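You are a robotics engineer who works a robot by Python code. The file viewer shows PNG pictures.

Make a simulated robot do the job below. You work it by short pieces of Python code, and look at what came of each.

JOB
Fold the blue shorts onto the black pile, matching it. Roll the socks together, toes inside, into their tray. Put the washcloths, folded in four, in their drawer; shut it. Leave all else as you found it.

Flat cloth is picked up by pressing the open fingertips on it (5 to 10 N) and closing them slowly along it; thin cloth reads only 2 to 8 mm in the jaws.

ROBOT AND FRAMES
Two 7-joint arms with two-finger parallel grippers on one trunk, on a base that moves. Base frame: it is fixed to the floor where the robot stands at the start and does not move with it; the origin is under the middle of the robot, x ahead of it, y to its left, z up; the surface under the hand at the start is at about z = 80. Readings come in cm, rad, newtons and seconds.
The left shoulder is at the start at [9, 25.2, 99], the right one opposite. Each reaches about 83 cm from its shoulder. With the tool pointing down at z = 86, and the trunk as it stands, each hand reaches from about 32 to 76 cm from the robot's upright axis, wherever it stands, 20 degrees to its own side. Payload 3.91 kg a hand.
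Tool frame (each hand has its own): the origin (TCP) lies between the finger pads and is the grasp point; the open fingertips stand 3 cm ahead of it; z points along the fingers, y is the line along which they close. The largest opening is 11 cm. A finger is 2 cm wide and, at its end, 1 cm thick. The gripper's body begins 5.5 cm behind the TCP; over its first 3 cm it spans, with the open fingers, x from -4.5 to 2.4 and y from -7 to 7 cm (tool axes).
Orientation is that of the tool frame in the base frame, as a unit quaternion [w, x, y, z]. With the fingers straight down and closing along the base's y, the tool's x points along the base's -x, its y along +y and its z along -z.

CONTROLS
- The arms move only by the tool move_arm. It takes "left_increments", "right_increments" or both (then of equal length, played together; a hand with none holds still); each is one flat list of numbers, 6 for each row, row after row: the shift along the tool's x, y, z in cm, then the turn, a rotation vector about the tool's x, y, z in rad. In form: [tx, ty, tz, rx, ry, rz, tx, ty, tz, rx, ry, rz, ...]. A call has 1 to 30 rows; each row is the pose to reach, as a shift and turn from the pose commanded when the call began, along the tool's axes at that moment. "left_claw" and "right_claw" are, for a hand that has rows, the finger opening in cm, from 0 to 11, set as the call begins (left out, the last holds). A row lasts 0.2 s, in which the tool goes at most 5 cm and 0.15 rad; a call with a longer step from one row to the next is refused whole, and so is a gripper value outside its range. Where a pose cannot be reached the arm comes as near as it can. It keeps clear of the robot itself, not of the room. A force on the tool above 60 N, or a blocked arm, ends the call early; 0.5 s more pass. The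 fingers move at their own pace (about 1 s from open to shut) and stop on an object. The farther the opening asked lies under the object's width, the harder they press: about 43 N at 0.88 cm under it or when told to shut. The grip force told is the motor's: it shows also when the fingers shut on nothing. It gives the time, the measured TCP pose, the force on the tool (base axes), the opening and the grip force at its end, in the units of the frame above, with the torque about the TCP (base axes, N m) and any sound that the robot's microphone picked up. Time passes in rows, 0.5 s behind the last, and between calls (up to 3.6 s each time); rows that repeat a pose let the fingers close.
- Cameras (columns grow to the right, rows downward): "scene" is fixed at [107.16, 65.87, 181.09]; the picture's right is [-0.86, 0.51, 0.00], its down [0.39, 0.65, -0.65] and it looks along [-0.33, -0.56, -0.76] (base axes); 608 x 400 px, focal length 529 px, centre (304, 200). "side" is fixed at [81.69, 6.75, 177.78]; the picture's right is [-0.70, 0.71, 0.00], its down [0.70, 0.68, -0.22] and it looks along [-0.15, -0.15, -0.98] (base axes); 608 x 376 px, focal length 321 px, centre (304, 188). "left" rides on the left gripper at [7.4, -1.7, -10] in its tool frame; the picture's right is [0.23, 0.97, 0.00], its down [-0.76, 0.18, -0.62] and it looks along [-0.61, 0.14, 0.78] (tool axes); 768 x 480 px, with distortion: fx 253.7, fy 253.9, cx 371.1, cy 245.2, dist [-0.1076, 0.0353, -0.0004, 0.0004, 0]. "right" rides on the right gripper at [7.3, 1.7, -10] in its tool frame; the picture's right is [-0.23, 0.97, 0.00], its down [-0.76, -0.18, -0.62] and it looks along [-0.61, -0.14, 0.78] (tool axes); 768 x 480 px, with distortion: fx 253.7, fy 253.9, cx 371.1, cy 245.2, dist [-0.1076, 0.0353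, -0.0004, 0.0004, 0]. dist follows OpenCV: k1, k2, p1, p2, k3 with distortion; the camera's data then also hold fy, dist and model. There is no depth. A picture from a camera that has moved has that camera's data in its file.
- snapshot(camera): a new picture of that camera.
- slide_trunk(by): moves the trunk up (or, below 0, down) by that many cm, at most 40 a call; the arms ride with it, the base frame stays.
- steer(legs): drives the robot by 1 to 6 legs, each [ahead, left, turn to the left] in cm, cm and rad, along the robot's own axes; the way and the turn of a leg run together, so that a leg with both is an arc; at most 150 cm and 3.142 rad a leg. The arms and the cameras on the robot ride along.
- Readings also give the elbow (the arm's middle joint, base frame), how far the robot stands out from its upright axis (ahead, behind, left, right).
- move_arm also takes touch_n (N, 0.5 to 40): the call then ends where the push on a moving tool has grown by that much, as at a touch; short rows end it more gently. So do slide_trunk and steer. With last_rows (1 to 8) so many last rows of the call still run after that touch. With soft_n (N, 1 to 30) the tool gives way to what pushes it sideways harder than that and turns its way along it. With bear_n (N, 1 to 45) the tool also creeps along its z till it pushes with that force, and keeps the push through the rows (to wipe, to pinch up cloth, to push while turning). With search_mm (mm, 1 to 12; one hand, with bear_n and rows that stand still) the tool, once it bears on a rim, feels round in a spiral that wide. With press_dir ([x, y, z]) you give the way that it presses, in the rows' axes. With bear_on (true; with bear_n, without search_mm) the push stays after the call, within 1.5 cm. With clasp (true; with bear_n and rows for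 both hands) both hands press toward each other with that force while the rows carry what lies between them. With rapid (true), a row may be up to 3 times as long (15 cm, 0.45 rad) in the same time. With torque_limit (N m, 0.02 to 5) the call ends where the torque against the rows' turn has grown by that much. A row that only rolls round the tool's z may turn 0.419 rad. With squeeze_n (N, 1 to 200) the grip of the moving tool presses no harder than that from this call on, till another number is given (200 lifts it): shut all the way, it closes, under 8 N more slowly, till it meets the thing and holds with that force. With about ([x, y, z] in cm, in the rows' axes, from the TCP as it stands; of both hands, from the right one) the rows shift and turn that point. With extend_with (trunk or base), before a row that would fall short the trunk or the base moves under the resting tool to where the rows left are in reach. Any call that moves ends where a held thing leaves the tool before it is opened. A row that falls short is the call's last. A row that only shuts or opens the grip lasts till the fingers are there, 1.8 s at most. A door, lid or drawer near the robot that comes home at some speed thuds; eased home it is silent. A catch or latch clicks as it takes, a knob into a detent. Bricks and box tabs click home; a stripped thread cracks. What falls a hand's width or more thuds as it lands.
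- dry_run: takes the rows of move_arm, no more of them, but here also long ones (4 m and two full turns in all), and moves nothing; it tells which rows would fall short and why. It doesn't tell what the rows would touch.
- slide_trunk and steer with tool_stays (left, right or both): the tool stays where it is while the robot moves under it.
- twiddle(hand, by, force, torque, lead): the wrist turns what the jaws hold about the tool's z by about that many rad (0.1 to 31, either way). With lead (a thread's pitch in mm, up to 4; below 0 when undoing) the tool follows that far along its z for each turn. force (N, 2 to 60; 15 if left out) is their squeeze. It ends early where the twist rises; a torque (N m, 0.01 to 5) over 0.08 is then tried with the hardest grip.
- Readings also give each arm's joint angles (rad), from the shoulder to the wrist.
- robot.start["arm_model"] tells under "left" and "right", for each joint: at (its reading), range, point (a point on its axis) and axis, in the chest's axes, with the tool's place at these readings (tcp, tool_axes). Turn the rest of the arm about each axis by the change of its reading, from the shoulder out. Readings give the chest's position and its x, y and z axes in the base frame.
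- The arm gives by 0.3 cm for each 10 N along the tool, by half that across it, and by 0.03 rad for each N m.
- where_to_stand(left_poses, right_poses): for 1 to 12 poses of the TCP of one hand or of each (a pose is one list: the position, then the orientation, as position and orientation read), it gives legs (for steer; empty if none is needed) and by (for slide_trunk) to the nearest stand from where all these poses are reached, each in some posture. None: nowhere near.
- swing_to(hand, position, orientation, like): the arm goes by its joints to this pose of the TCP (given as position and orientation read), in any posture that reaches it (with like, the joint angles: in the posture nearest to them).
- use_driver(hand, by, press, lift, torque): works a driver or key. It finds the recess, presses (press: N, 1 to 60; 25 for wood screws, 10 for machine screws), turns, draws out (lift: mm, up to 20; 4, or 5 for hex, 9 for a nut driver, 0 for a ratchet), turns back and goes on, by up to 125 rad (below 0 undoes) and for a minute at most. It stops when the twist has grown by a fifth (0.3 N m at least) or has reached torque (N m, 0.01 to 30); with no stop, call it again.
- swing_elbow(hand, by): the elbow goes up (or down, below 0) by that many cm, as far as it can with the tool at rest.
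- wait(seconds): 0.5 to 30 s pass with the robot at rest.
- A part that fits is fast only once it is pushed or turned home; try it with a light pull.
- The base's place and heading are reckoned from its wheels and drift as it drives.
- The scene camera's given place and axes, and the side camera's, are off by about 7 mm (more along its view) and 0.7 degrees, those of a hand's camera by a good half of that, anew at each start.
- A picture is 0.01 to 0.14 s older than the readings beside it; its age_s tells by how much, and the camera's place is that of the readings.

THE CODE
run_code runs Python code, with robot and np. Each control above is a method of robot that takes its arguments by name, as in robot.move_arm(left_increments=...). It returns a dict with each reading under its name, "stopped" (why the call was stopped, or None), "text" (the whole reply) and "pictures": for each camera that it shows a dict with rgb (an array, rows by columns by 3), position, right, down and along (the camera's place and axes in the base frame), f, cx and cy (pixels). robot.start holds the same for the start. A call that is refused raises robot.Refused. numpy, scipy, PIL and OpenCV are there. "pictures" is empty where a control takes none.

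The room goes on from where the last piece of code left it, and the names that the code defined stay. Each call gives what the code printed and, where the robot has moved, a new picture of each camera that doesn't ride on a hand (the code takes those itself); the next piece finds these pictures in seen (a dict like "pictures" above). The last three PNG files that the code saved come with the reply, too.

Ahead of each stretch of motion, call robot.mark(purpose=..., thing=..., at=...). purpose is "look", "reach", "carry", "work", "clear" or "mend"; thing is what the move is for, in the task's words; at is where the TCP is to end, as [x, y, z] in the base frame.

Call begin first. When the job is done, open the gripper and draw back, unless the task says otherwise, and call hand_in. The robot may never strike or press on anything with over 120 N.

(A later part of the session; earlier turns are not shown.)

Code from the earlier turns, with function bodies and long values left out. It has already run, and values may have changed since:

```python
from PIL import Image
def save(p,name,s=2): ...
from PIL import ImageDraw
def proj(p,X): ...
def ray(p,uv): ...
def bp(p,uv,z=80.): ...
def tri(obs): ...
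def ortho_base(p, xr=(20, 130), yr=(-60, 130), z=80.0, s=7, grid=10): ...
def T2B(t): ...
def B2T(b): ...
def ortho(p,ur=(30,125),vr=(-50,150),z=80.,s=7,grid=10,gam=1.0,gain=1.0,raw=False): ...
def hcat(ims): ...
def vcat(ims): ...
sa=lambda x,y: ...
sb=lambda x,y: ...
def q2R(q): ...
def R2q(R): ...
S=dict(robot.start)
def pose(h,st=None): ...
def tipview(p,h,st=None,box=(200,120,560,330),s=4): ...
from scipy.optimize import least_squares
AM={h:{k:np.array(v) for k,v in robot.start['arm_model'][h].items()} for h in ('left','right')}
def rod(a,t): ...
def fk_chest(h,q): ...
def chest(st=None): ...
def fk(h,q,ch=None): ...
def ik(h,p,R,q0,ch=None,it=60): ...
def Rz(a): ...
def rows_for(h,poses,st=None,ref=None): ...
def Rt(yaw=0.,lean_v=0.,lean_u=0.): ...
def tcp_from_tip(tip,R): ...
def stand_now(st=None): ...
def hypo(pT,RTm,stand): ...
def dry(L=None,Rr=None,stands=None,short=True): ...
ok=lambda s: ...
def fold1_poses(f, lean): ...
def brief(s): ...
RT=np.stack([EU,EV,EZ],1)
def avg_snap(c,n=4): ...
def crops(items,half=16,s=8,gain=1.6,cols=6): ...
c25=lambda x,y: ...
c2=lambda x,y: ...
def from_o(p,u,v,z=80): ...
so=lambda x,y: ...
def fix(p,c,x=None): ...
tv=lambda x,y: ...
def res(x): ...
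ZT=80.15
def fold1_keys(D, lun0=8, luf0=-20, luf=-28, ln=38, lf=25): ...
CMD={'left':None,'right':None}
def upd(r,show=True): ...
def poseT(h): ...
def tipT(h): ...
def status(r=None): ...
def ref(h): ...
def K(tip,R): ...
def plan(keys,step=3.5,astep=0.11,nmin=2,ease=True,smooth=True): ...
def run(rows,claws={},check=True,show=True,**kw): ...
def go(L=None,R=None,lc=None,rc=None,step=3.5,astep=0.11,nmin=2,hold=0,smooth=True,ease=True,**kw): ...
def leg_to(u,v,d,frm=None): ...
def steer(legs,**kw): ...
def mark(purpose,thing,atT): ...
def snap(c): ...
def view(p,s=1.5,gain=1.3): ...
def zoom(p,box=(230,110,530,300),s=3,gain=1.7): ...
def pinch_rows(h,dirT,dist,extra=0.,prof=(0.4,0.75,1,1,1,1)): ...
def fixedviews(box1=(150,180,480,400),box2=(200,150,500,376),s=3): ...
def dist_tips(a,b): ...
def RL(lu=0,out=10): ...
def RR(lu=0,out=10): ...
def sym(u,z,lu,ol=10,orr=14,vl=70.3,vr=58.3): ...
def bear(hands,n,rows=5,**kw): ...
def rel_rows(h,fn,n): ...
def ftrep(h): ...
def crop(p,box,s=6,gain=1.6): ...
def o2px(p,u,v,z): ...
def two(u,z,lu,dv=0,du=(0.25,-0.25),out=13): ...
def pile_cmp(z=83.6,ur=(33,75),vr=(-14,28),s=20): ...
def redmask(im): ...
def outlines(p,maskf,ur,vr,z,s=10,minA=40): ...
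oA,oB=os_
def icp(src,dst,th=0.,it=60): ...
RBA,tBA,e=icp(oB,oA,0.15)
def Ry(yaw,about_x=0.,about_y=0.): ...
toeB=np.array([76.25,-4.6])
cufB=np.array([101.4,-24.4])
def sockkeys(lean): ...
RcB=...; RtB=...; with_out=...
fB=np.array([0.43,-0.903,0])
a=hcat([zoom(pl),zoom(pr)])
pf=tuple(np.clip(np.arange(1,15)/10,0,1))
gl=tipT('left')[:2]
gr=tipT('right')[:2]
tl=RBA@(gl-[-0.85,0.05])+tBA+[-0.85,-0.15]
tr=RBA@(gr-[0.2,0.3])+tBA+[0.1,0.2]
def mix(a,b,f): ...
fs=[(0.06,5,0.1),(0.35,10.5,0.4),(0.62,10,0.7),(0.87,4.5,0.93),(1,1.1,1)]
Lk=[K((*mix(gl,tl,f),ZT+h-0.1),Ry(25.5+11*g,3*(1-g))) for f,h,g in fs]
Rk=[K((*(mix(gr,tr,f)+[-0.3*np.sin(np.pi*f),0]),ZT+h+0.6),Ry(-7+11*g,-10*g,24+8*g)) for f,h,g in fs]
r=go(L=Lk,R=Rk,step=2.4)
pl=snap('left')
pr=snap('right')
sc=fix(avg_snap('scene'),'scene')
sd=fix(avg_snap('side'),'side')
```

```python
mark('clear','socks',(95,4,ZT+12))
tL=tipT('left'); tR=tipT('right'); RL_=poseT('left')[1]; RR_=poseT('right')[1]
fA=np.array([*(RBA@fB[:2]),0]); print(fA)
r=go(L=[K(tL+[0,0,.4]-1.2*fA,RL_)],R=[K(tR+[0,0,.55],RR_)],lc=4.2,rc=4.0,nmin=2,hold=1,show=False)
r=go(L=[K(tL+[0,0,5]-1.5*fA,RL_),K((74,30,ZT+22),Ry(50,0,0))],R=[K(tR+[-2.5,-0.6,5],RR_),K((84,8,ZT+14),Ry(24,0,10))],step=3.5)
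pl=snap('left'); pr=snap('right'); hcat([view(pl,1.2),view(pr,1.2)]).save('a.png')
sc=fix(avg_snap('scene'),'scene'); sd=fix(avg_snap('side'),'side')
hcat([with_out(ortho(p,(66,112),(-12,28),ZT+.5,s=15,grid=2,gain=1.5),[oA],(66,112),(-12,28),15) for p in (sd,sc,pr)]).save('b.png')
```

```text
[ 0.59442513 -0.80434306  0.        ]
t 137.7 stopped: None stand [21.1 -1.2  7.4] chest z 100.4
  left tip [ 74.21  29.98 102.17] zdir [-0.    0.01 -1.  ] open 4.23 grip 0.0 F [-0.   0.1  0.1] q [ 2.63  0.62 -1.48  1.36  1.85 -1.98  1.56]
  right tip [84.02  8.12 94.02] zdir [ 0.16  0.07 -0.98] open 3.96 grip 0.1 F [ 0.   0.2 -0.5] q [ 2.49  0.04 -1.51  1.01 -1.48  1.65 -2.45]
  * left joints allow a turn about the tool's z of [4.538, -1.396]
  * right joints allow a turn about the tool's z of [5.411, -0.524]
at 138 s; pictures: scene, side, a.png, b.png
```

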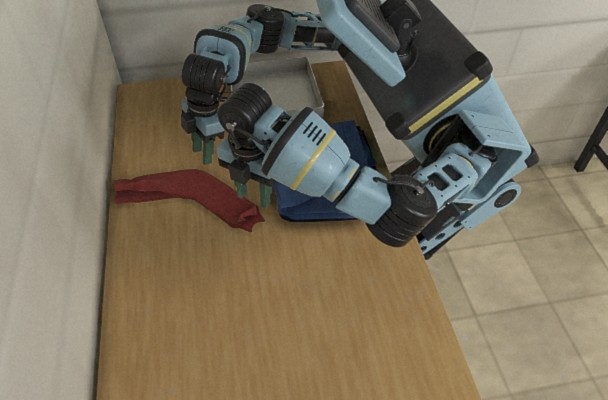

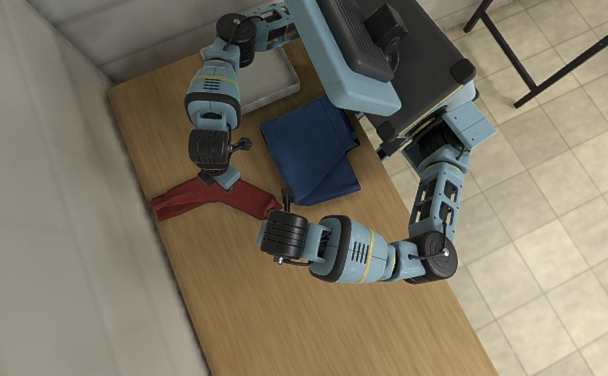

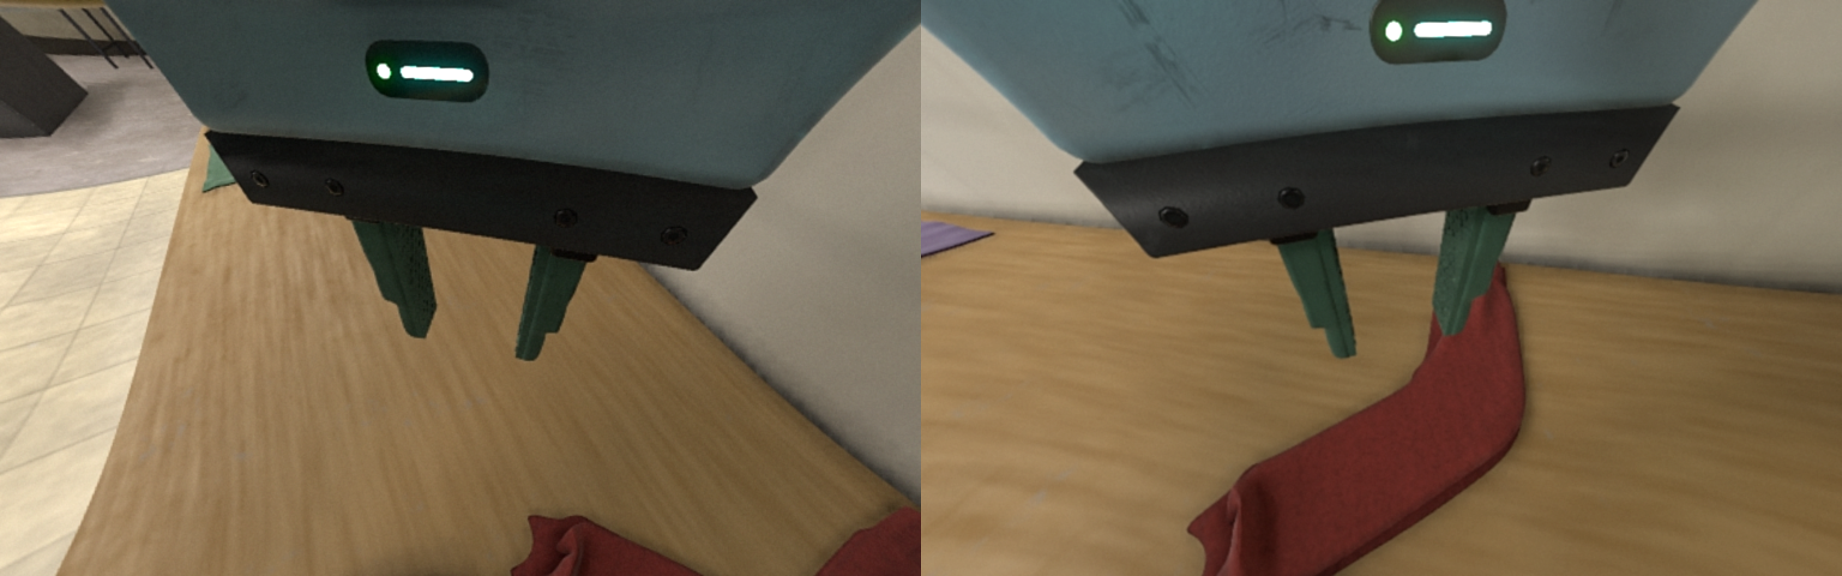

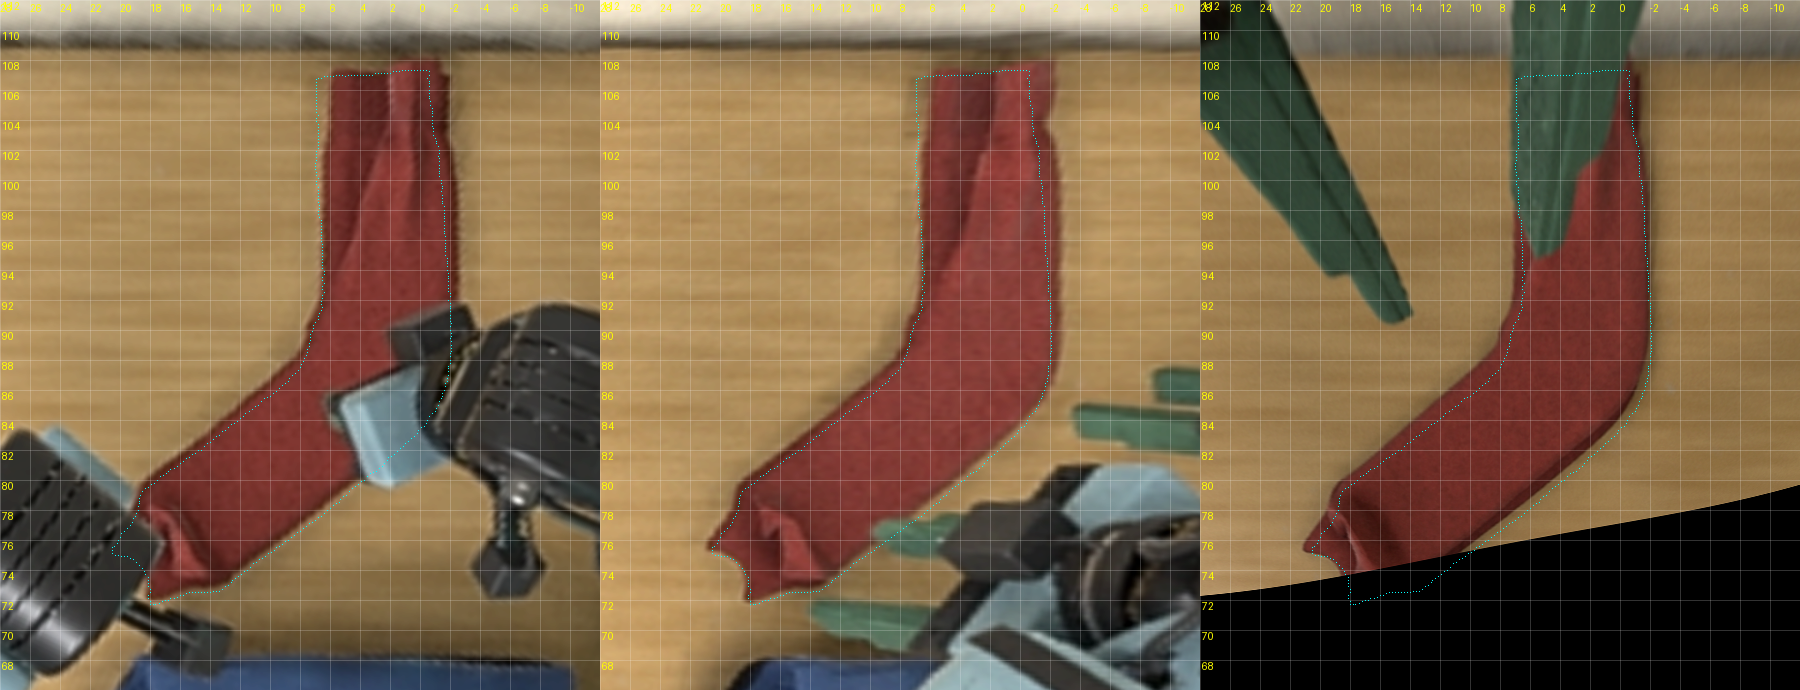

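```python
def spindle_q(ang,tilt,tip_uv,q0,zt=None):
    a=np.array([np.cos(np.radians(ang))*np.cos(np.radians(tilt)),np.sin(np.radians(ang))*np.cos(np.radians(tilt)),np.sin(np.radians(tilt))])
    def f(x):
        p,R,pts,ax=fk('left',np.r_[x,0,0,0]); z=B2T(R[:,2]); tip=B2T(p)+3*z
        r=list((z-a)*100)+list(tip[:2]-tip_uv)
        if zt: r.append((tip[2]-zt)*2)
        return r
    s=least_squares(f,q0[:4],bounds=(AM['left']['range'][:4,0]+.05,AM['left']['range'][:4,1]-.05))
    return s.x
def show_q(q):
    p,R,pts,ax=fk('left',q); Rt_=RT.T@R
    print('q',np.round(q,2),'tip',(B2T(p)+3*Rt_[:,2]).round(1),'z',Rt_[:,2].round(2),'y',Rt_[:,1].round(2),'x',Rt_[:,0].round(2),'elbow',B2T(pts[3]).round(1))
q0=np.array(S['left_joint angles'])
qa=spindle_q(-55,0,np.array([80.2,1.8]),q0,113.5); qb=spindle_q(-55,20,np.array([79,3]),qa,115); qc=spindle_q(-55,5,np.array([79,3]),qa,103)
for q in (qa,qb,qc):
    for j in ((2.8,0,2.95),(0,0,2.95),(-2.8,0,2.95),(-2.8,0,-2.95)): show_q(np.r_[q,j])
```

```text
q [ 2.72  0.63 -1.81  1.78  2.8   0.    2.95] tip [ 81.9   3.3 113.8] z [ 0.56 -0.83 -0.01] y [-0.67 -0.46  0.58] x [0.48 0.32 0.82] elbow [ 50.   45.4 112.8]
q [ 2.72  0.63 -1.81  1.78  0.    0.    2.95] tip [ 82.    3.4 113.8] z [ 0.56 -0.83 -0.01] y [ 0.47  0.33 -0.82] x [-0.68 -0.46 -0.58] elbow [ 50.   45.4 112.8]
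q [ 2.72  0.63 -1.81  1.78 -2.8   0.    2.95] tip [ 81.9   3.3 113.8] z [ 0.56 -0.83 -0.01] y [-0.22 -0.16  0.96] x [0.8  0.54 0.27] elbow [ 50.   45.4 112.8]
q [ 2.72  0.63 -1.81  1.78 -2.8   0.   -2.95] tip [ 81.9   3.3 113.8] z [ 0.56 -0.83 -0.01] y [0.09 0.06 0.99] x [ 0.82  0.56 -0.11] elbow [ 50.   45.4 112.8]
q [ 2.08  0.63 -1.16  1.77  2.8   0.    2.95] tip [ 83.    6.2 114.9] z [ 0.52 -0.78  0.34] y [-0.57 -0.01  0.82] x [0.64 0.62 0.45] elbow [53.2 45.9 96.9]
q [ 2.08  0.63 -1.16  1.77  0.    0.    2.95] tip [ 83.    6.2 114.9] z [ 0.52 -0.78  0.34] y [ 0.32 -0.2  -0.93] x [-0.79 -0.59 -0.15] elbow [53.2 45.9 96.9]
q [ 2.08  0.63 -1.16  1.77 -2.8   0.    2.95] tip [ 83.    6.2 114.9] z [ 0.52 -0.78  0.34] y [-0.03  0.38  0.92] x [ 0.86  0.49 -0.17] elbow [53.2 45.9 96.9]
q [ 2.08  0.63 -1.16  1.77 -2.8   0.   -2.95] tip [ 83.    6.2 114.9] z [ 0.52 -0.78  0.34] y [0.29 0.54 0.79] x [ 0.81  0.31 -0.5 ] elbow [53.2 45.9 96.9]
q [ 2.16  0.74 -1.46  1.85  2.8   0.    2.95] tip [ 82.5   6.4 103. ] z [ 0.55 -0.83  0.09] y [-0.46 -0.21  0.86] x [0.7  0.51 0.5 ] elbow [51.  48.5 98.4]
q [ 2.16  0.74 -1.46  1.85  0.    0.    2.95] tip [ 82.5   6.4 103. ] z [ 0.55 -0.83  0.09] y [ 0.2   0.03 -0.98] x [-0.81 -0.56 -0.18] elbow [51.  48.5 98.4]
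q [ 2.16  0.74 -1.46  1.85 -2.8   0.    2.95] tip [ 82.5   6.4 103. ] z [ 0.55 -0.83  0.09] y [0.08 0.16 0.98] x [ 0.83  0.53 -0.16] elbow [51.  48.5 98.4]
q [ 2.16  0.74 -1.46  1.85 -2.8   0.   -2.95] tip [ 82.5   6.4 103. ] z [ 0.55 -0.83  0.09] y [0.39 0.35 0.85] x [ 0.74  0.44 -0.51] elbow [51.  48.5 98.4]
at 138 s; pictures: none, as the robot has not moved
```

```python
import inspect
print(AM['left']['range'], AM['right']['range'])
status()
a=fix(avg_snap('scene'),'scene'); b=fix(avg_snap('side'),'side')
hcat([ortho(a,(30,115),(-50,60),80.5,7,gain=1.3),ortho(b,(30,115),(-50,60),80.5,7,gain=1.3)]).save('o.png')
hcat([view(snap('left'),1.2),view(snap('right'),1.2)]).save('h.png')
hcat([Image.fromarray(a['rgb']).resize((1216,800),Image.BICUBIC),Image.fromarray(b['rgb']).resize((1216,752),Image.BICUBIC)]).save('f.png')
```

```text
[[-1.15192  2.96706]
 [-0.40143  2.56563]
 [-2.56563  2.56563]
 [ 0.03491  2.51327]
 [-2.86234  2.86234]
 [-2.00713  2.00713]
 [-3.00197  3.00197]] [[-1.15192  2.96706]
 [-0.40143  2.56563]
 [-2.56563  2.56563]
 [ 0.03491  2.51327]
 [-2.86234  2.86234]
 [-2.00713  2.00713]
 [-3.00197  3.00197]]
t 137.7 stopped: None stand [21.1 -1.2  7.4] chest z 100.4
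  left tip [ 74.21  29.98 102.17] zdir [-0.    0.01 -1.  ] open 4.23 grip 0.0 F [-0.   0.1  0.1] q [ 2.63  0.62 -1.48  1.36  1.85 -1.98  1.56]
  right tip [84.02  8.12 94.02] zdir [ 0.16  0.07 -0.98] open 3.96 grip 0.1 F [ 0.   0.2 -0.5] q [ 2.49  0.04 -1.51  1.01 -1.48  1.65 -2.45]
at 138 s; pictures: o.png, h.png
```

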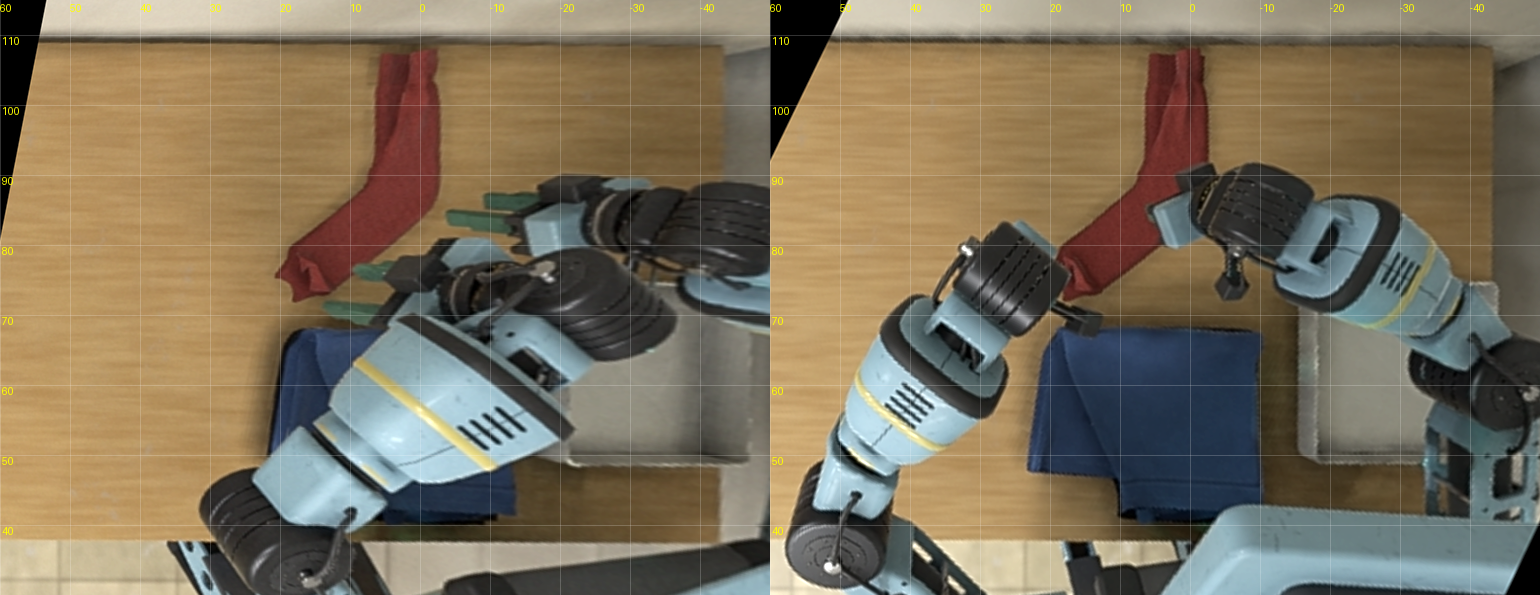

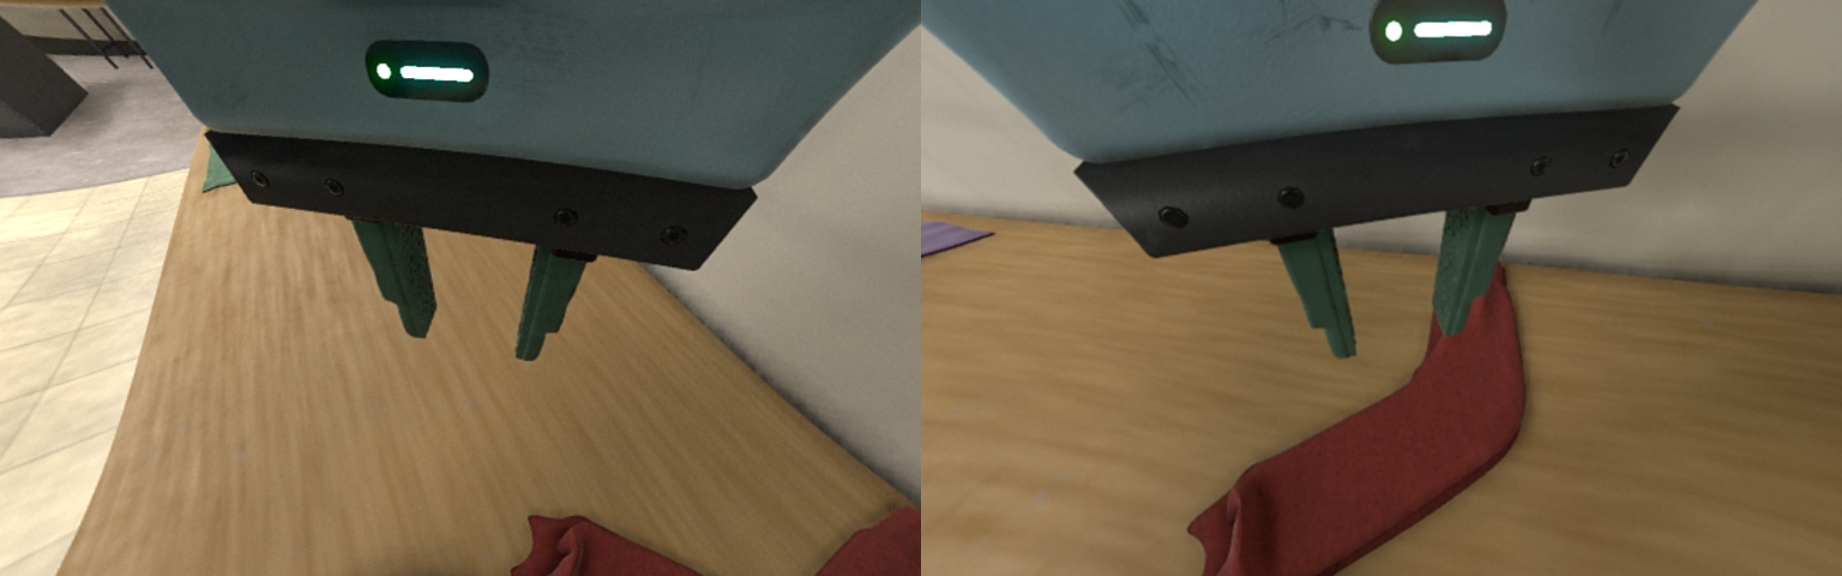

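View /f.png

```text
The path /f.png does not exist. Please provide a valid path.
```

```python
hcat([Image.fromarray(a['rgb']).resize((1216,800),Image.BICUBIC)]).save('f.png')
pl=snap('left'); pr=snap('right')
hcat([ortho(a,(66,88),(2,26),80.5,24,grid=2,gain=1.5),ortho(b,(66,88),(2,26),80.5,24,grid=2,gain=1.5),ortho(pr,(66,88),(2,26),80.5,24,grid=2,gain=1.5)]).save('o.png')
```

```text
at 138 s; pictures: f.png, o.png
```

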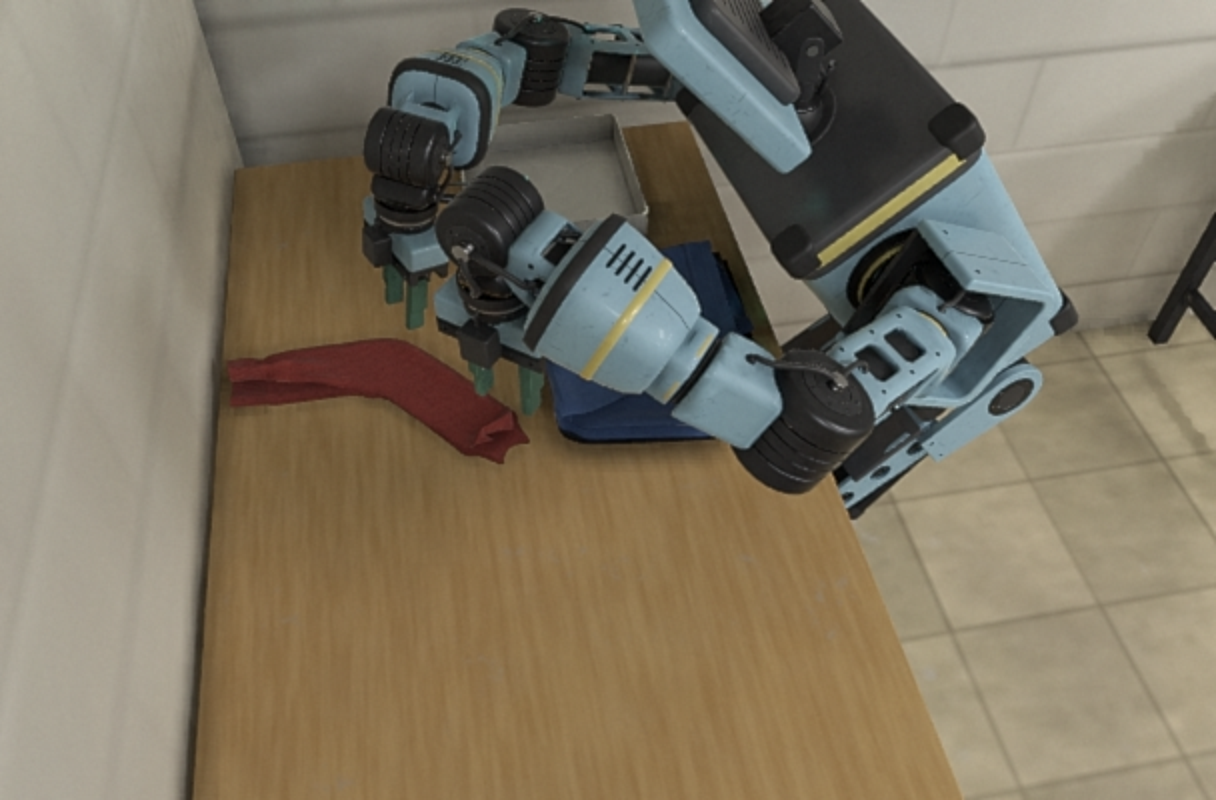

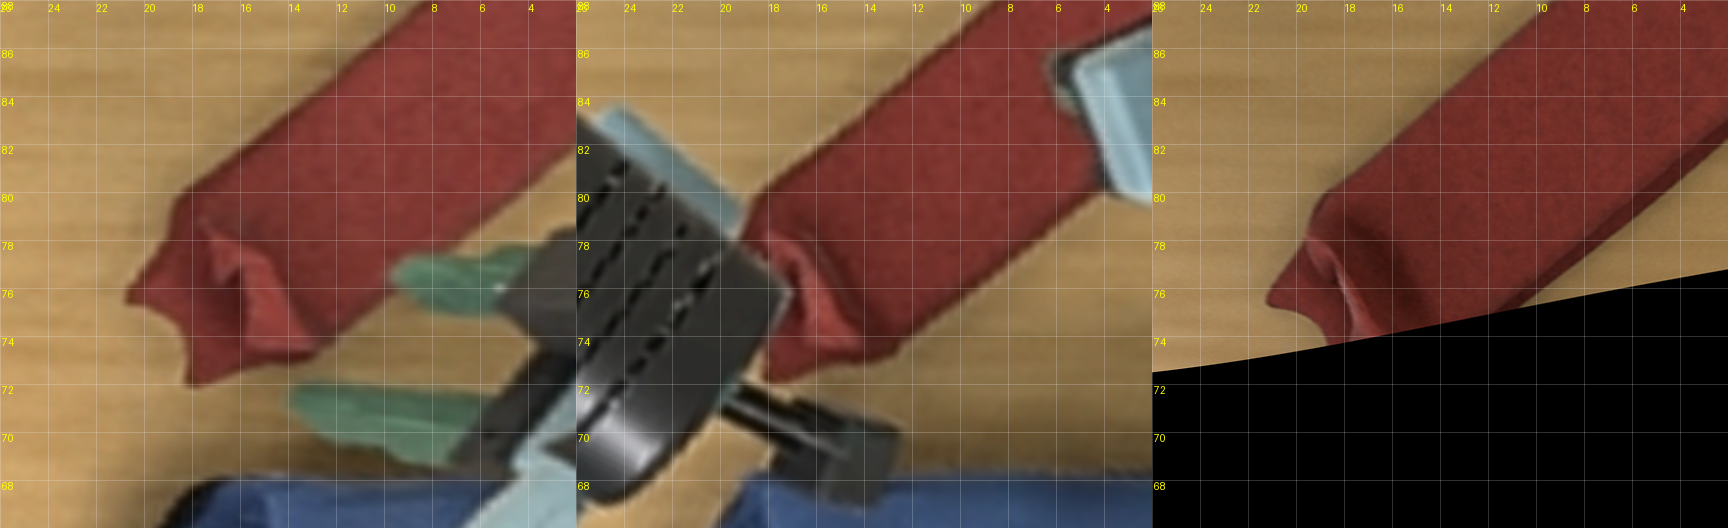

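```python
fA=np.array([0.594,-0.804,0]); toe=np.array([74.0,18.4,0])+[0.2,0.3,0]
c=toe+fA*2.3; c[2]=80.6
Rp=Ry(36.5,3.5,0)
print(brief(dry(None,[K(c+[0,0,6],Rp),K(c,Rp)])))
p,R,pts,ax=fk('right',S['right_joint angles']); print('right joints pts',B2T(pts).round(1))
p,R,pts,ax=fk('left',S['left_joint angles']); print('left joints pts',B2T(pts).round(1))
for tip in ([81,4.7,116],[81,4.7,120],[78,2,118],[76,0,118]):
  for lean in (15,30,45,60):
    for ly in (0,-20):
      Rh=Ry(-55,-lean,ly)
      q,e1,e2=ik('right',T2B(tcp_from_tip(tip,Rh)),RT@Rh,S['right_joint angles'],it=150)
      p,R,pts,ax=fk('right',q)
      print(tip,lean,ly,q.round(2),round(e1,2),round(e2,2),'elbow',B2T(pts[3]).round(0))
for q in (qa,qb,qc): show_q(np.r_[q,2.8,0,2.95])
```

```text
right row 1 (row 1: the arm would meet the robot's body; short by 2.2 cm and 0.052 rad
right joints pts [[ 32.7 -18.   99.2]
 [ 33.5 -24.9  99.2]
 [ 43.1 -24.1 102. ]
 [ 65.  -19.2 108.8]
 [ 71.8 -11.9 111.4]
 [ 80.5   6.6 115.7]
 [ 81.4   7.  110.3]]
left joints pts [[ 28.   18.2  99.2]
 [ 27.2  25.1  99.2]
 [ 33.7  31.8 102.6]
 [ 50.8  45.3 111.4]
 [ 59.4  42.  116. ]
 [ 74.3  29.8 124.1]
 [ 74.3  29.8 118.6]]
[81, 4.7, 116] 15 0 [ 2.85 -0.06 -1.43  0.58 -1.33  1.9  -1.3 ] 0.0 0.0 elbow [ 59. -17. 120.]
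[81, 4.7, 116] 15 -20 [ 2.77  0.02 -1.31  0.53 -1.15  1.87 -1.34] 0.0 0.0 elbow [ 61. -19. 118.]
[81, 4.7, 116] 30 0 [ 2.81  0.2  -1.37  1.12 -1.4   1.64 -1.04] 0.0 0.0 elbow [ 61. -25. 119.]
[81, 4.7, 116] 30 -20 [ 2.7   0.28 -1.26  1.07 -1.21  1.56 -1.18] 0.0 0.0 elbow [ 62. -28. 116.]
[81, 4.7, 116] 45 0 [ 2.77  0.36 -1.35  1.46 -1.57  1.42 -0.86] 0.0 0.0 elbow [ 61. -31. 117.]
[81, 4.7, 116] 45 -20 [ 2.64  0.45 -1.23  1.4  -1.34  1.3  -1.1 ] 0.0 0.0 elbow [ 63. -33. 113.]
[81, 4.7, 116] 60 0 [ 2.71  0.48 -1.34  1.73 -1.83  1.24 -0.67] 0.0 0.0 elbow [ 62. -34. 115.]
[81, 4.7, 116] 60 -20 [ 2.56  0.57 -1.21  1.65 -1.54  1.05 -1.02] 0.0 0.0 elbow [ 63. -37. 111.]
[81, 4.7, 120] 15 0 [ 2.84 -0.05 -1.23  0.6  -1.5   1.9  -1.29] 1.28 0.1 elbow [ 59. -17. 120.]
[81, 4.7, 120] 15 -20 [ 2.8  -0.05 -1.09  0.4  -1.37  1.94 -1.37] 1.03 0.05 elbow [ 59. -17. 119.]
[81, 4.7, 120] 30 0 [ 2.88  0.12 -1.36  0.92 -1.38  1.7  -1.14] 0.0 0.0 elbow [ 59. -23. 121.]
[81, 4.7, 120] 30 -20 [ 2.78  0.2  -1.25  0.86 -1.19  1.64 -1.25] 0.0 0.0 elbow [ 61. -25. 118.]
[81, 4.7, 120] 45 0 [ 2.83  0.31 -1.33  1.31 -1.53  1.47 -0.94] 0.0 0.0 elbow [ 60. -29. 119.]
[81, 4.7, 120] 45 -20 [ 2.71  0.39 -1.21  1.25 -1.3   1.37 -1.15] 0.0 0.0 elbow [ 62. -31. 116.]
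[81, 4.7, 120] 60 0 [ 2.77  0.44 -1.32  1.61 -1.76  1.27 -0.75] 0.0 0.0 elbow [ 61. -33. 117.]
[81, 4.7, 120] 60 -20 [ 2.63  0.52 -1.19  1.54 -1.48  1.11 -1.07] 0.0 0.0 elbow [ 62. -36. 113.]
[78, 2, 118] 15 0 [ 2.89  0.08 -1.4   0.81 -1.27  1.93 -1.18] 0.0 0.0 elbow [ 59. -21. 121.]
[78, 2, 118] 15 -20 [ 2.8   0.16 -1.29  0.78 -1.09  1.87 -1.2 ] 0.0 0.0 elbow [ 61. -24. 119.]
[78, 2, 118] 30 0 [ 2.86  0.28 -1.35  1.23 -1.36  1.69 -0.99] 0.0 0.0 elbow [ 60. -28. 120.]
[78, 2, 118] 30 -20 [ 2.74  0.37 -1.24  1.18 -1.17  1.6  -1.11] 0.0 0.0 elbow [ 61. -31. 117.]
[78, 2, 118] 45 0 [ 2.82  0.44 -1.32  1.54 -1.52  1.48 -0.83] 0.0 0.0 elbow [ 60. -33. 118.]
[78, 2, 118] 45 -20 [ 2.68  0.52 -1.2   1.49 -1.3   1.35 -1.05] 0.0 0.0 elbow [ 61. -36. 114.]
[78, 2, 118] 60 0 [ 2.76  0.55 -1.3   1.8  -1.76  1.3  -0.66] 0.0 0.0 elbow [ 60. -37. 116.]
[78, 2, 118] 60 -20 [ 2.6   0.65 -1.17  1.73 -1.49  1.1  -0.98] 0.0 0.0 elbow [ 61. -39. 111.]
[76, 0, 118] 15 0 [ 2.9   0.18 -1.38  0.99 -1.23  1.94 -1.09] 0.0 0.0 elbow [ 59. -25. 121.]
[76, 0, 118] 15 -20 [ 2.79  0.27 -1.28  0.96 -1.05  1.86 -1.11] 0.0 0.0 elbow [ 61. -28. 118.]
[76, 0, 118] 30 0 [ 2.87  0.36 -1.33  1.35 -1.33  1.71 -0.94] 0.0 0.0 elbow [ 59. -31. 120.]
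[76, 0, 118] 30 -20 [ 2.75  0.45 -1.23  1.3  -1.14  1.6  -1.06] 0.0 0.0 elbow [ 61. -33. 116.]
[76, 0, 118] 45 0 [ 2.83  0.5  -1.3   1.64 -1.5   1.5  -0.8 ] 0.0 0.0 elbow [ 59. -35. 118.]
[76, 0, 118] 45 -20 [ 2.69  0.59 -1.18  1.58 -1.28  1.36 -1.01] 0.0 0.0 elbow [ 61. -38. 114.]
[76, 0, 118] 60 0 [ 2.77  0.62 -1.27  1.89 -1.73  1.33 -0.64] 0.0 0.0 elbow [ 59. -39. 115.]
[76, 0, 118] 60 -20 [ 2.61  0.71 -1.15  1.82 -1.47  1.12 -0.96] 0.0 0.0 elbow [ 60. -41. 111.]
q [ 2.72  0.63 -1.81  1.78  2.8   0.    2.95] tip [ 81.9   3.3 113.8] z [ 0.56 -0.83 -0.01] y [-0.67 -0.46  0.58] x [0.48 0.32 0.82] elbow [ 50.   45.4 112.8]
q [ 2.08  0.63 -1.16  1.77  2.8   0.    2.95] tip [ 83.    6.2 114.9] z [ 0.52 -0.78  0.34] y [-0.57 -0.01  0.82] x [0.64 0.62 0.45] elbow [53.2 45.9 96.9]
q [ 2.16  0.74 -1.46  1.85  2.8   0.    2.95] tip [ 82.5   6.4 103. ] z [ 0.55 -0.83  0.09] y [-0.46 -0.21  0.86] x [0.7  0.51 0.5 ] elbow [51.  48.5 98.4]
at 138 s; pictures: scene, side
```

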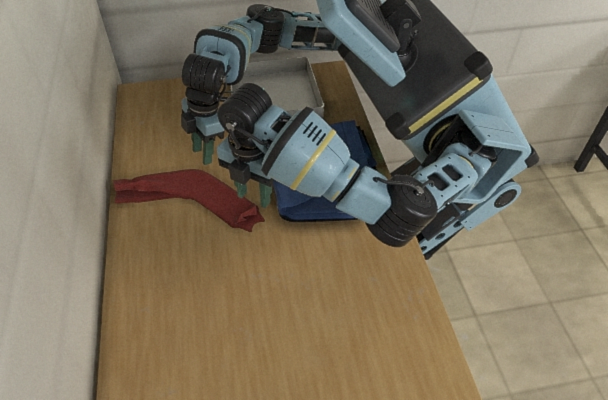

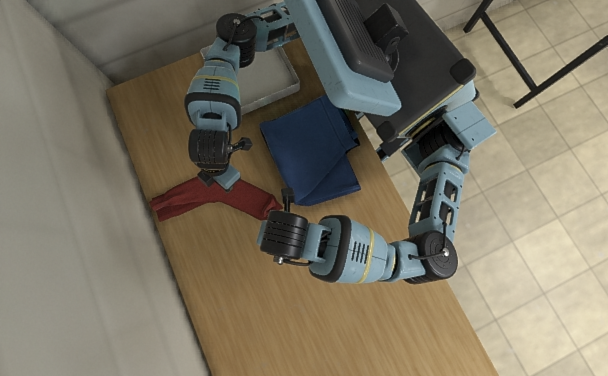

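```python
status()
def level_roll(q4,off=0.):
    """j5,j7 near their upper ends so that the jaws close horizontally (camera up)"""
    best=None
    for d in np.linspace(0,1.6,321):
        q=np.r_[q4,2.8-d/2,0,2.93-d/2]; p,R,_,_=fk('left',q); Rt_=RT.T@R
        e=abs(Rt_[2,1]-np.sin(np.radians(off)))
        if Rt_[2,0]>0 and (best is None or e<best[0]): best=(e,q)
    return best[1]
q_fin=level_roll(spindle_q(-55,0,np.array([81.9,3.3]),qa,115.5)); show_q(q_fin)
for ang,tip in ((-55,[77.3,9.9]),(-58,[77.3,9.9]),(-45,[72,28]),(-40,[70,32]),(-35,[72,33])):
    q=level_roll(spindle_q(ang,0,np.array(tip),qa,115.5)); show_q(q)
q_rdy=level_roll(spindle_q(-40,0,np.array([70,32]),qa,114))
q0=np.array(S['left_joint angles'])
for f in np.linspace(0,1,6): show_q(q0+(q_rdy-q0)*f)
```

```text
t 137.7 stopped: None stand [21.1 -1.2  7.4] chest z 100.4
  left tip [ 74.21  29.98 102.17] zdir [-0.    0.01 -1.  ] open 4.23 grip 0.0 F [-0.   0.1  0.1] q [ 2.63  0.62 -1.48  1.36  1.85 -1.98  1.56]
  right tip [84.02  8.12 94.02] zdir [ 0.16  0.07 -0.98] open 3.96 grip 0.1 F [ 0.   0.2 -0.5] q [ 2.49  0.04 -1.51  1.01 -1.48  1.65 -2.45]
q [ 2.77  0.62 -1.83  1.76  2.52  0.    2.66] tip [ 81.9   3.3 115.5] z [ 0.57 -0.82 -0.  ] y [-0.82 -0.57  0.  ] x [0. 0. 1.] elbow [ 49.5  45.  114.2]
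q [ 2.88  0.83 -1.9   1.99  2.53  0.    2.66] tip [ 76.5   8.7 115.3] z [ 0.58 -0.82  0.  ] y [-0.82 -0.58 -0.  ] x [-0.  0.  1.] elbow [ 43.8  50.1 113.8]
q [ 2.84  0.82 -1.85  2.01  2.52  0.    2.66] tip [ 75.4   7.2 115.1] z [ 0.54 -0.84  0.01] y [-0.84 -0.54 -0.  ] x [-0.01  0.01  1.  ] elbow [ 44.5  49.9 113.3]
q [ 2.92  1.14 -2.    2.09  2.47  0.    2.6 ] tip [ 76.2  20.9 113.1] z [ 0.71 -0.7   0.06] y [-0.7  -0.72 -0.  ] x [-0.04  0.04  1.  ] elbow [ 36.7  55.6 109.1]
q [ 2.92  1.2  -2.03  2.07  2.45  0.    2.58] tip [ 77.3  25.  112.5] z [ 0.77 -0.64  0.07] y [-0.64 -0.77  0.  ] x [-0.05  0.05  1.  ] elbow [ 35.2  56.4 107.8]
q [ 2.92  1.18 -2.06  1.98  2.44  0.    2.58] tip [ 80.1  28.3 112.6] z [ 0.82 -0.58  0.07] y [-0.58 -0.82  0.  ] x [-0.06  0.04  1.  ] elbow [ 35.5  56.2 108. ]
q [ 2.63  0.62 -1.48  1.36  1.85 -1.98  1.56] tip [ 74.2  30.  102.1] z [-0.    0.01 -1.  ] y [-0.76  0.65  0.01] x [-0.65 -0.76 -0.  ] elbow [ 50.8  45.3 111.4]
q [ 2.69  0.75 -1.59  1.51  1.97 -1.58  1.76] tip [ 76.3  26.9 101.4] z [ 0.2  -0.24 -0.95] y [-0.84  0.46 -0.29] x [-0.5  -0.86  0.11] elbow [ 47.9  48.3 111.5]
q [ 2.74  0.87 -1.7   1.66  2.09 -1.19  1.96] tip [ 77.4  24.  102.2] z [ 0.37 -0.47 -0.8 ] y [-0.86  0.15 -0.49] x [-0.35 -0.87  0.35] elbow [ 44.6  51.  111.2]
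q [ 2.8   0.99 -1.82  1.8   2.21 -0.79  2.16] tip [ 77.7  22.2 104.6] z [ 0.52 -0.65 -0.55] y [-0.83 -0.22 -0.52] x [-0.22 -0.73  0.65] elbow [ 41.3  53.3 110.3]
q [ 2.86  1.11 -1.93  1.95  2.32 -0.4   2.37] tip [ 77.5  22.4 108. ] z [ 0.65 -0.72 -0.25] y [-0.75 -0.56 -0.34] x [-0.11 -0.41  0.91] elbow [ 37.8  55.2 109. ]
q [ 2.92  1.23 -2.05  2.1   2.44  0.    2.57] tip [ 76.7  25.4 111.4] z [ 0.77 -0.64  0.06] y [-0.64 -0.77  0.  ] x [-0.05  0.04  1.  ] elbow [ 34.4  56.7 107.1]
at 138 s; pictures: none, as the robot has not moved
```

```python
def swingq(h,q,show=True):
    p,R,_,_=fk(h,q)
    r=robot.swing_to(hand=h,position=[float(x) for x in p],orientation=[float(x) for x in R2q(R)],like=[float(x) for x in q])
    CMD[h]=None; return upd(r,show)
q_rdy=np.array([2.75,1.02,-1.9,1.68,2.45,0,2.58])
q_rdy=level_roll(q_rdy[:4]); show_q(q_rdy)
for f in np.linspace(0,1,5): show_q(q0+(q_rdy-q0)*f)
for f in np.linspace(0,1,5): show_q(q_rdy+(q_fin-q_rdy)*f)
```

```text
q [ 2.75  1.02 -1.9   1.68  2.44  0.    2.57] tip [ 88.2  31.3 115.6] z [ 0.87 -0.48  0.11] y [-0.48 -0.88 -0.  ] x [-0.1   0.05  0.99] elbow [ 41.1  54.  108.7]
q [ 2.63  0.62 -1.48  1.36  1.85 -1.98  1.56] tip [ 74.2  30.  102.1] z [-0.    0.01 -1.  ] y [-0.76  0.65  0.01] x [-0.65 -0.76 -0.  ] elbow [ 50.8  45.3 111.4]
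q [ 2.66  0.72 -1.58  1.44  2.   -1.48  1.81] tip [ 78.9  25.5 101.9] z [ 0.25 -0.33 -0.91] y [-0.87  0.34 -0.37] x [-0.43 -0.88  0.2 ] elbow [ 48.6  47.8 111.1]
q [ 2.69  0.82 -1.69  1.52  2.15 -0.99  2.06] tip [ 83.1  23.  105.1] z [ 0.49 -0.59 -0.64] y [-0.84 -0.13 -0.53] x [-0.23 -0.8   0.56] elbow [ 46.3  50.1 110.5]
q [ 2.72  0.92 -1.79  1.6   2.29 -0.49  2.31] tip [ 86.5  24.6 110.4] z [ 0.71 -0.65 -0.27] y [-0.7  -0.6  -0.39] x [-0.09 -0.46  0.88] elbow [ 43.7  52.1 109.8]
q [ 2.75  1.02 -1.9   1.68  2.44  0.    2.57] tip [ 88.2  31.3 115.6] z [ 0.87 -0.48  0.11] y [-0.48 -0.88 -0.  ] x [-0.1   0.05  0.99] elbow [ 41.1  54.  108.7]
q [ 2.75  1.02 -1.9   1.68  2.44  0.    2.57] tip [ 88.2  31.3 115.6] z [ 0.87 -0.48  0.11] y [-0.48 -0.88 -0.  ] x [-0.1   0.05  0.99] elbow [ 41.1  54.  108.7]
q [ 2.76  0.92 -1.88  1.7   2.46  0.    2.59] tip [ 87.7  24.  116.2] z [ 0.81 -0.58  0.09] y [-0.58 -0.81 -0.01] x [-0.08  0.05  1.  ] elbow [ 43.5  52.1 110.2]
q [ 2.76  0.82 -1.87  1.72  2.48  0.    2.61] tip [ 86.5  16.8 116.4] z [ 0.74 -0.67  0.07] y [-0.67 -0.74 -0.01] x [-0.06  0.04  1.  ] elbow [ 45.7  50.  111.7]
q [ 2.77  0.72 -1.85  1.74  2.5   0.    2.63] tip [ 84.5   9.9 116.2] z [ 0.66 -0.75  0.04] y [-0.75 -0.66 -0.01] x [-0.03  0.02  1.  ] elbow [ 47.7  47.6 113. ]
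q [ 2.77  0.62 -1.83  1.76  2.52  0.    2.66] tip [ 81.9   3.3 115.5] z [ 0.57 -0.82 -0.  ] y [-0.82 -0.57  0.  ] x [0. 0. 1.] elbow [ 49.5  45.  114.2]
at 138 s; pictures: none, as the robot has not moved
```

```python
q_rdy=level_roll(np.array([2.75,1.07,-1.9,1.70])); show_q(q_rdy)
p,R,_,_=fk('left',q_rdy)
robot.mark(purpose='reach',thing='socks (left hand gets ready as the spindle to roll them on)',at=[float(x) for x in p])
swingq('left',q_rdy)
c=toe+fA*2.3; c[2]=80.6
mark('reach','toes of the two stacked socks',c+[0,0,3])
print(brief(dry(None,[K(c+[0,0,4.5],Rp),K(c,Rp)])))
go(R=[K(c+[0,0,4.5],Rp)],rc=4.4)
pr=snap('right')
hcat([zoom(pr,s=3,gain=1.5),ortho(pr,(66,88),(2,26),80.5,24,grid=2,gain=1.5)]).save('o.png')
```

```text
q [ 2.75  1.07 -1.9   1.7   2.43  0.    2.56] tip [ 87.5  33.3 115.3] z [ 0.88 -0.46  0.12] y [-0.46 -0.89 -0.  ] x [-0.11  0.06  0.99] elbow [ 39.8  54.8 108. ]
t 145.6 stopped: None stand [21.1 -1.2  7.4] chest z 100.2
  left tip [ 87.55  33.27 115.32] zdir [ 0.88 -0.45  0.12] open 4.23 grip 0.0 F [-0.5  0.3 -0.2] q [ 0.09  2.31  0.5   1.7  -1.4  -0.38  0.42]
  right tip [84.04  8.09 93.98] zdir [ 0.16  0.07 -0.99] open 3.96 grip 0.2 F [-0.   0.3 -0.5] q [ 2.49  0.04 -1.5   1.01 -1.48  1.65 -2.45]
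right row 1 (row 1: the arm would meet the robot's body; short by 1.8 cm and 0.035 rad
Traceback (most recent call last):
  File "code73", line 8, in <module>
    go(R=[K(c+[0,0,4.5],Rp)],rc=4.4)
    ~~^^^^^^^^^^^^^^^^^^^^^^^^^^^^^^
  File "code15", line 68, in go
    return run(rows,{h:c for h,c in (('left',lc),('right',rc)) if c is not None},**kw)
  File "code15", line 54, in run
    if not ok(t): raise RuntimeError(t)
                  ^^^^^^^^^^^^^^^^^^^^^
RuntimeError: right hand would fall short: row 6, 7 (row 6: the arm would meet the robot's body; short by 1.1 cm and 0.017 rad; the last pose is in reach with the trunk moved by 5.0 cm; with extend_with the robot looks for a place from which the rows are in reach)
at 146 s; pictures: scene, side
```

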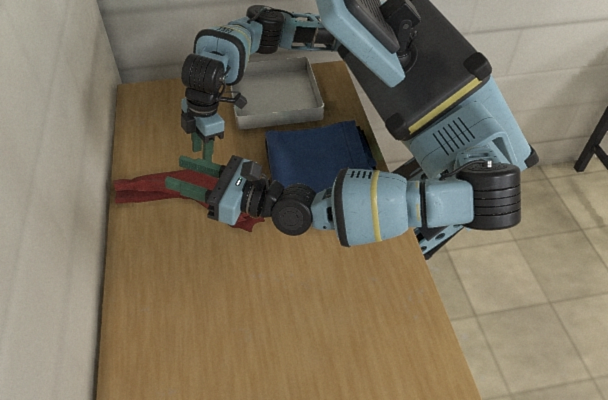

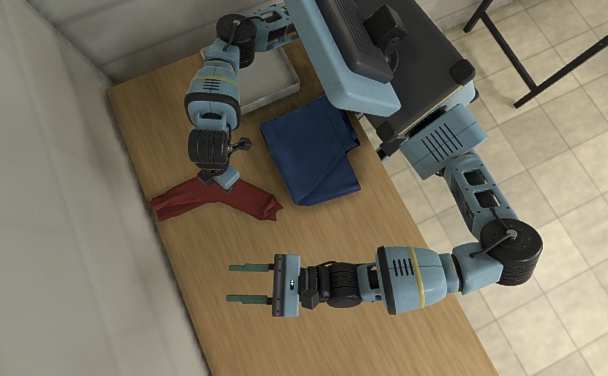

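```python
for sgn in (-1,1):
    rows=[]
    for k in range(1,31): rows+=[0,0,0,0,0,sgn*0.4*k]
    try: print(sgn,robot.dry_run(left_increments=rows)['text'])
    except robot.Refused as e: print(sgn,'refused',e)
for h in (0,1.5,3,4.5):
    for ax_,ay in ((3.5,0),(3.5,8),(0,0),(-5,0)):
        print(h,ax_,ay,brief(dry(None,[K(c+[0,0,h],Ry(36.5,ax_,ay))])))
print([k for k in dir(robot) if not k.startswith('_')])
print(robot.swing_to.__doc__)
print(S['text'])
```

```text
-1 refused -7.2 is not a number from -6.98132 to 6.98132
1 refused 7.2 is not a number from -6.98132 to 6.98132
0 3.5 0 ok
0 3.5 8 ok
0 0 0 ok
0 -5 0 ok
1.5 3.5 0 ok
1.5 3.5 8 ok
1.5 0 0 ok
1.5 -5 0 ok
3 3.5 0 ok
3 3.5 8 ok
3 0 0 ok
3 -5 0 ok
4.5 3.5 0 right row 1 (row 1: the arm would meet the robot's body; short by 1.8 cm and 0.035 rad
4.5 3.5 8 ok
4.5 0 0 ok
4.5 -5 0 ok
['Refused', 'start']
None
time_s: 145.6
left_position: [91.63, 3.34, 114.95]
left_orientation: [0.299, 0.607, -0.266, 0.687]
left_ft_force: [-0.4, 0.5, -0.2]
left_wrist_torque: [-0.03, -0.02, 0.0]
left_opening: 4.23
left_grasp_force: 0.0
left_joint angles: [0.089, 2.311, 0.503, 1.702, -1.4, -0.38, 0.422]
left_elbow: [53.52, 34.01, 117.79]
right_position: [81.19, -21.31, 96.94]
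right_orientation: [0.086, -0.034, 0.996, 0.002]
right_ft_force: [0.1, 0.3, -0.5]
right_wrist_torque: [-0.05, 0.0, -0.01]
right_opening: 3.96
right_grasp_force: 0.2
right_joint angles: [2.487, 0.04, -1.504, 1.011, -1.482, 1.653, -2.449]
right_elbow: [54.5, -40.41, 108.58]
trunk travel left (down, up): [-25.0, 26.4]
robot x, y, heading: [19.36, -8.4, -0.222]
stands out: [72.0, 32.0, 57.0, 31.0]
chest position: [27.0, -9.99, 100.2]
chest axes: [[0.7862, -0.179, -0.5914], [0.2221, 0.975, 0.0], [0.5767, -0.1313, 0.8064]]
at 146 s; pictures: scene, side
```

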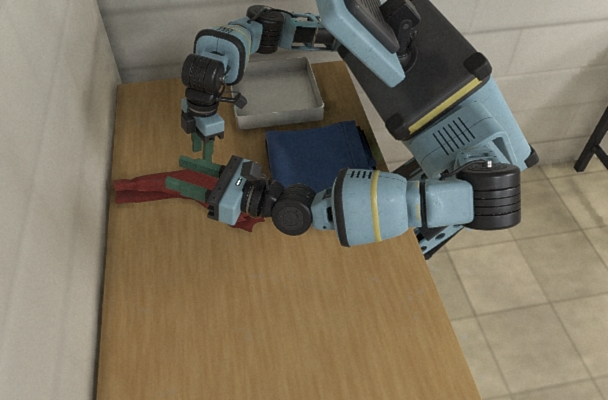

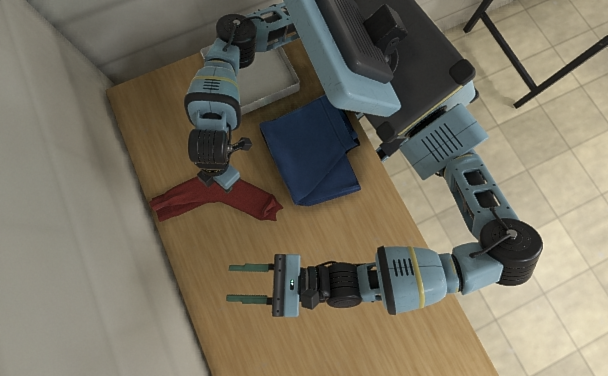

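```python
for sgn in (-1,1):
    rows=[]
    for k in range(1,28): rows+=[0,0,0,0,0,sgn*0.25*k]
    try: print(sgn,robot.dry_run(left_increments=rows)['text'])
    except robot.Refused as e: print(sgn,'refused',e)
p,R,pts,ax=fk('left',S['left_joint angles']); print(B2T(pts).round(1)); print((ax@RT).round(2)); show_q(S['left_joint angles'])
r=robot.dry_run(left_increments=[0,0,0,0,0,0.3]); print(r)
```

```text
-1 every row is in reach
1 left hand would fall short: row 19, 20, 21, 22, 23, 24, 25, 26, 27 (row 19: joint 5, 7 at its end (1 is at the shoulder); short by 0.2 cm and 0.157 rad; another posture of the arm reaches the last pose; with extend_with the robot looks for a place from which the rows are in reach)
[[ 28.1  18.2  99. ]
 [ 27.2  25.1  99. ]
 [ 29.7  32.8 104.8]
 [ 38.5  50.3 117.8]
 [ 48.8  49.6 117.3]
 [ 68.1  43.2 112.6]
 [ 73.   40.7 113.3]]
[[ 0.13 -0.99  0.  ]
 [ 0.85  0.11 -0.52]
 [-0.25 -0.78 -0.58]
 [ 0.    0.6  -0.8 ]
 [-0.93  0.3   0.22]
 [ 0.37  0.83  0.41]
 [-0.88  0.45 -0.12]]
q [ 0.09  2.31  0.5   1.7  -1.4  -0.38  0.42] tip [ 87.5  33.2 115.3] z [ 0.88 -0.45  0.12] y [-0.46 -0.89 -0.  ] x [-0.11  0.05  0.99] elbow [ 38.5  50.3 117.8]
{'stopped': None, 'text': 'every row is in reach', 'every row is in reach': '', 'pictures': {}}
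at 146 s; pictures: scene, side
```

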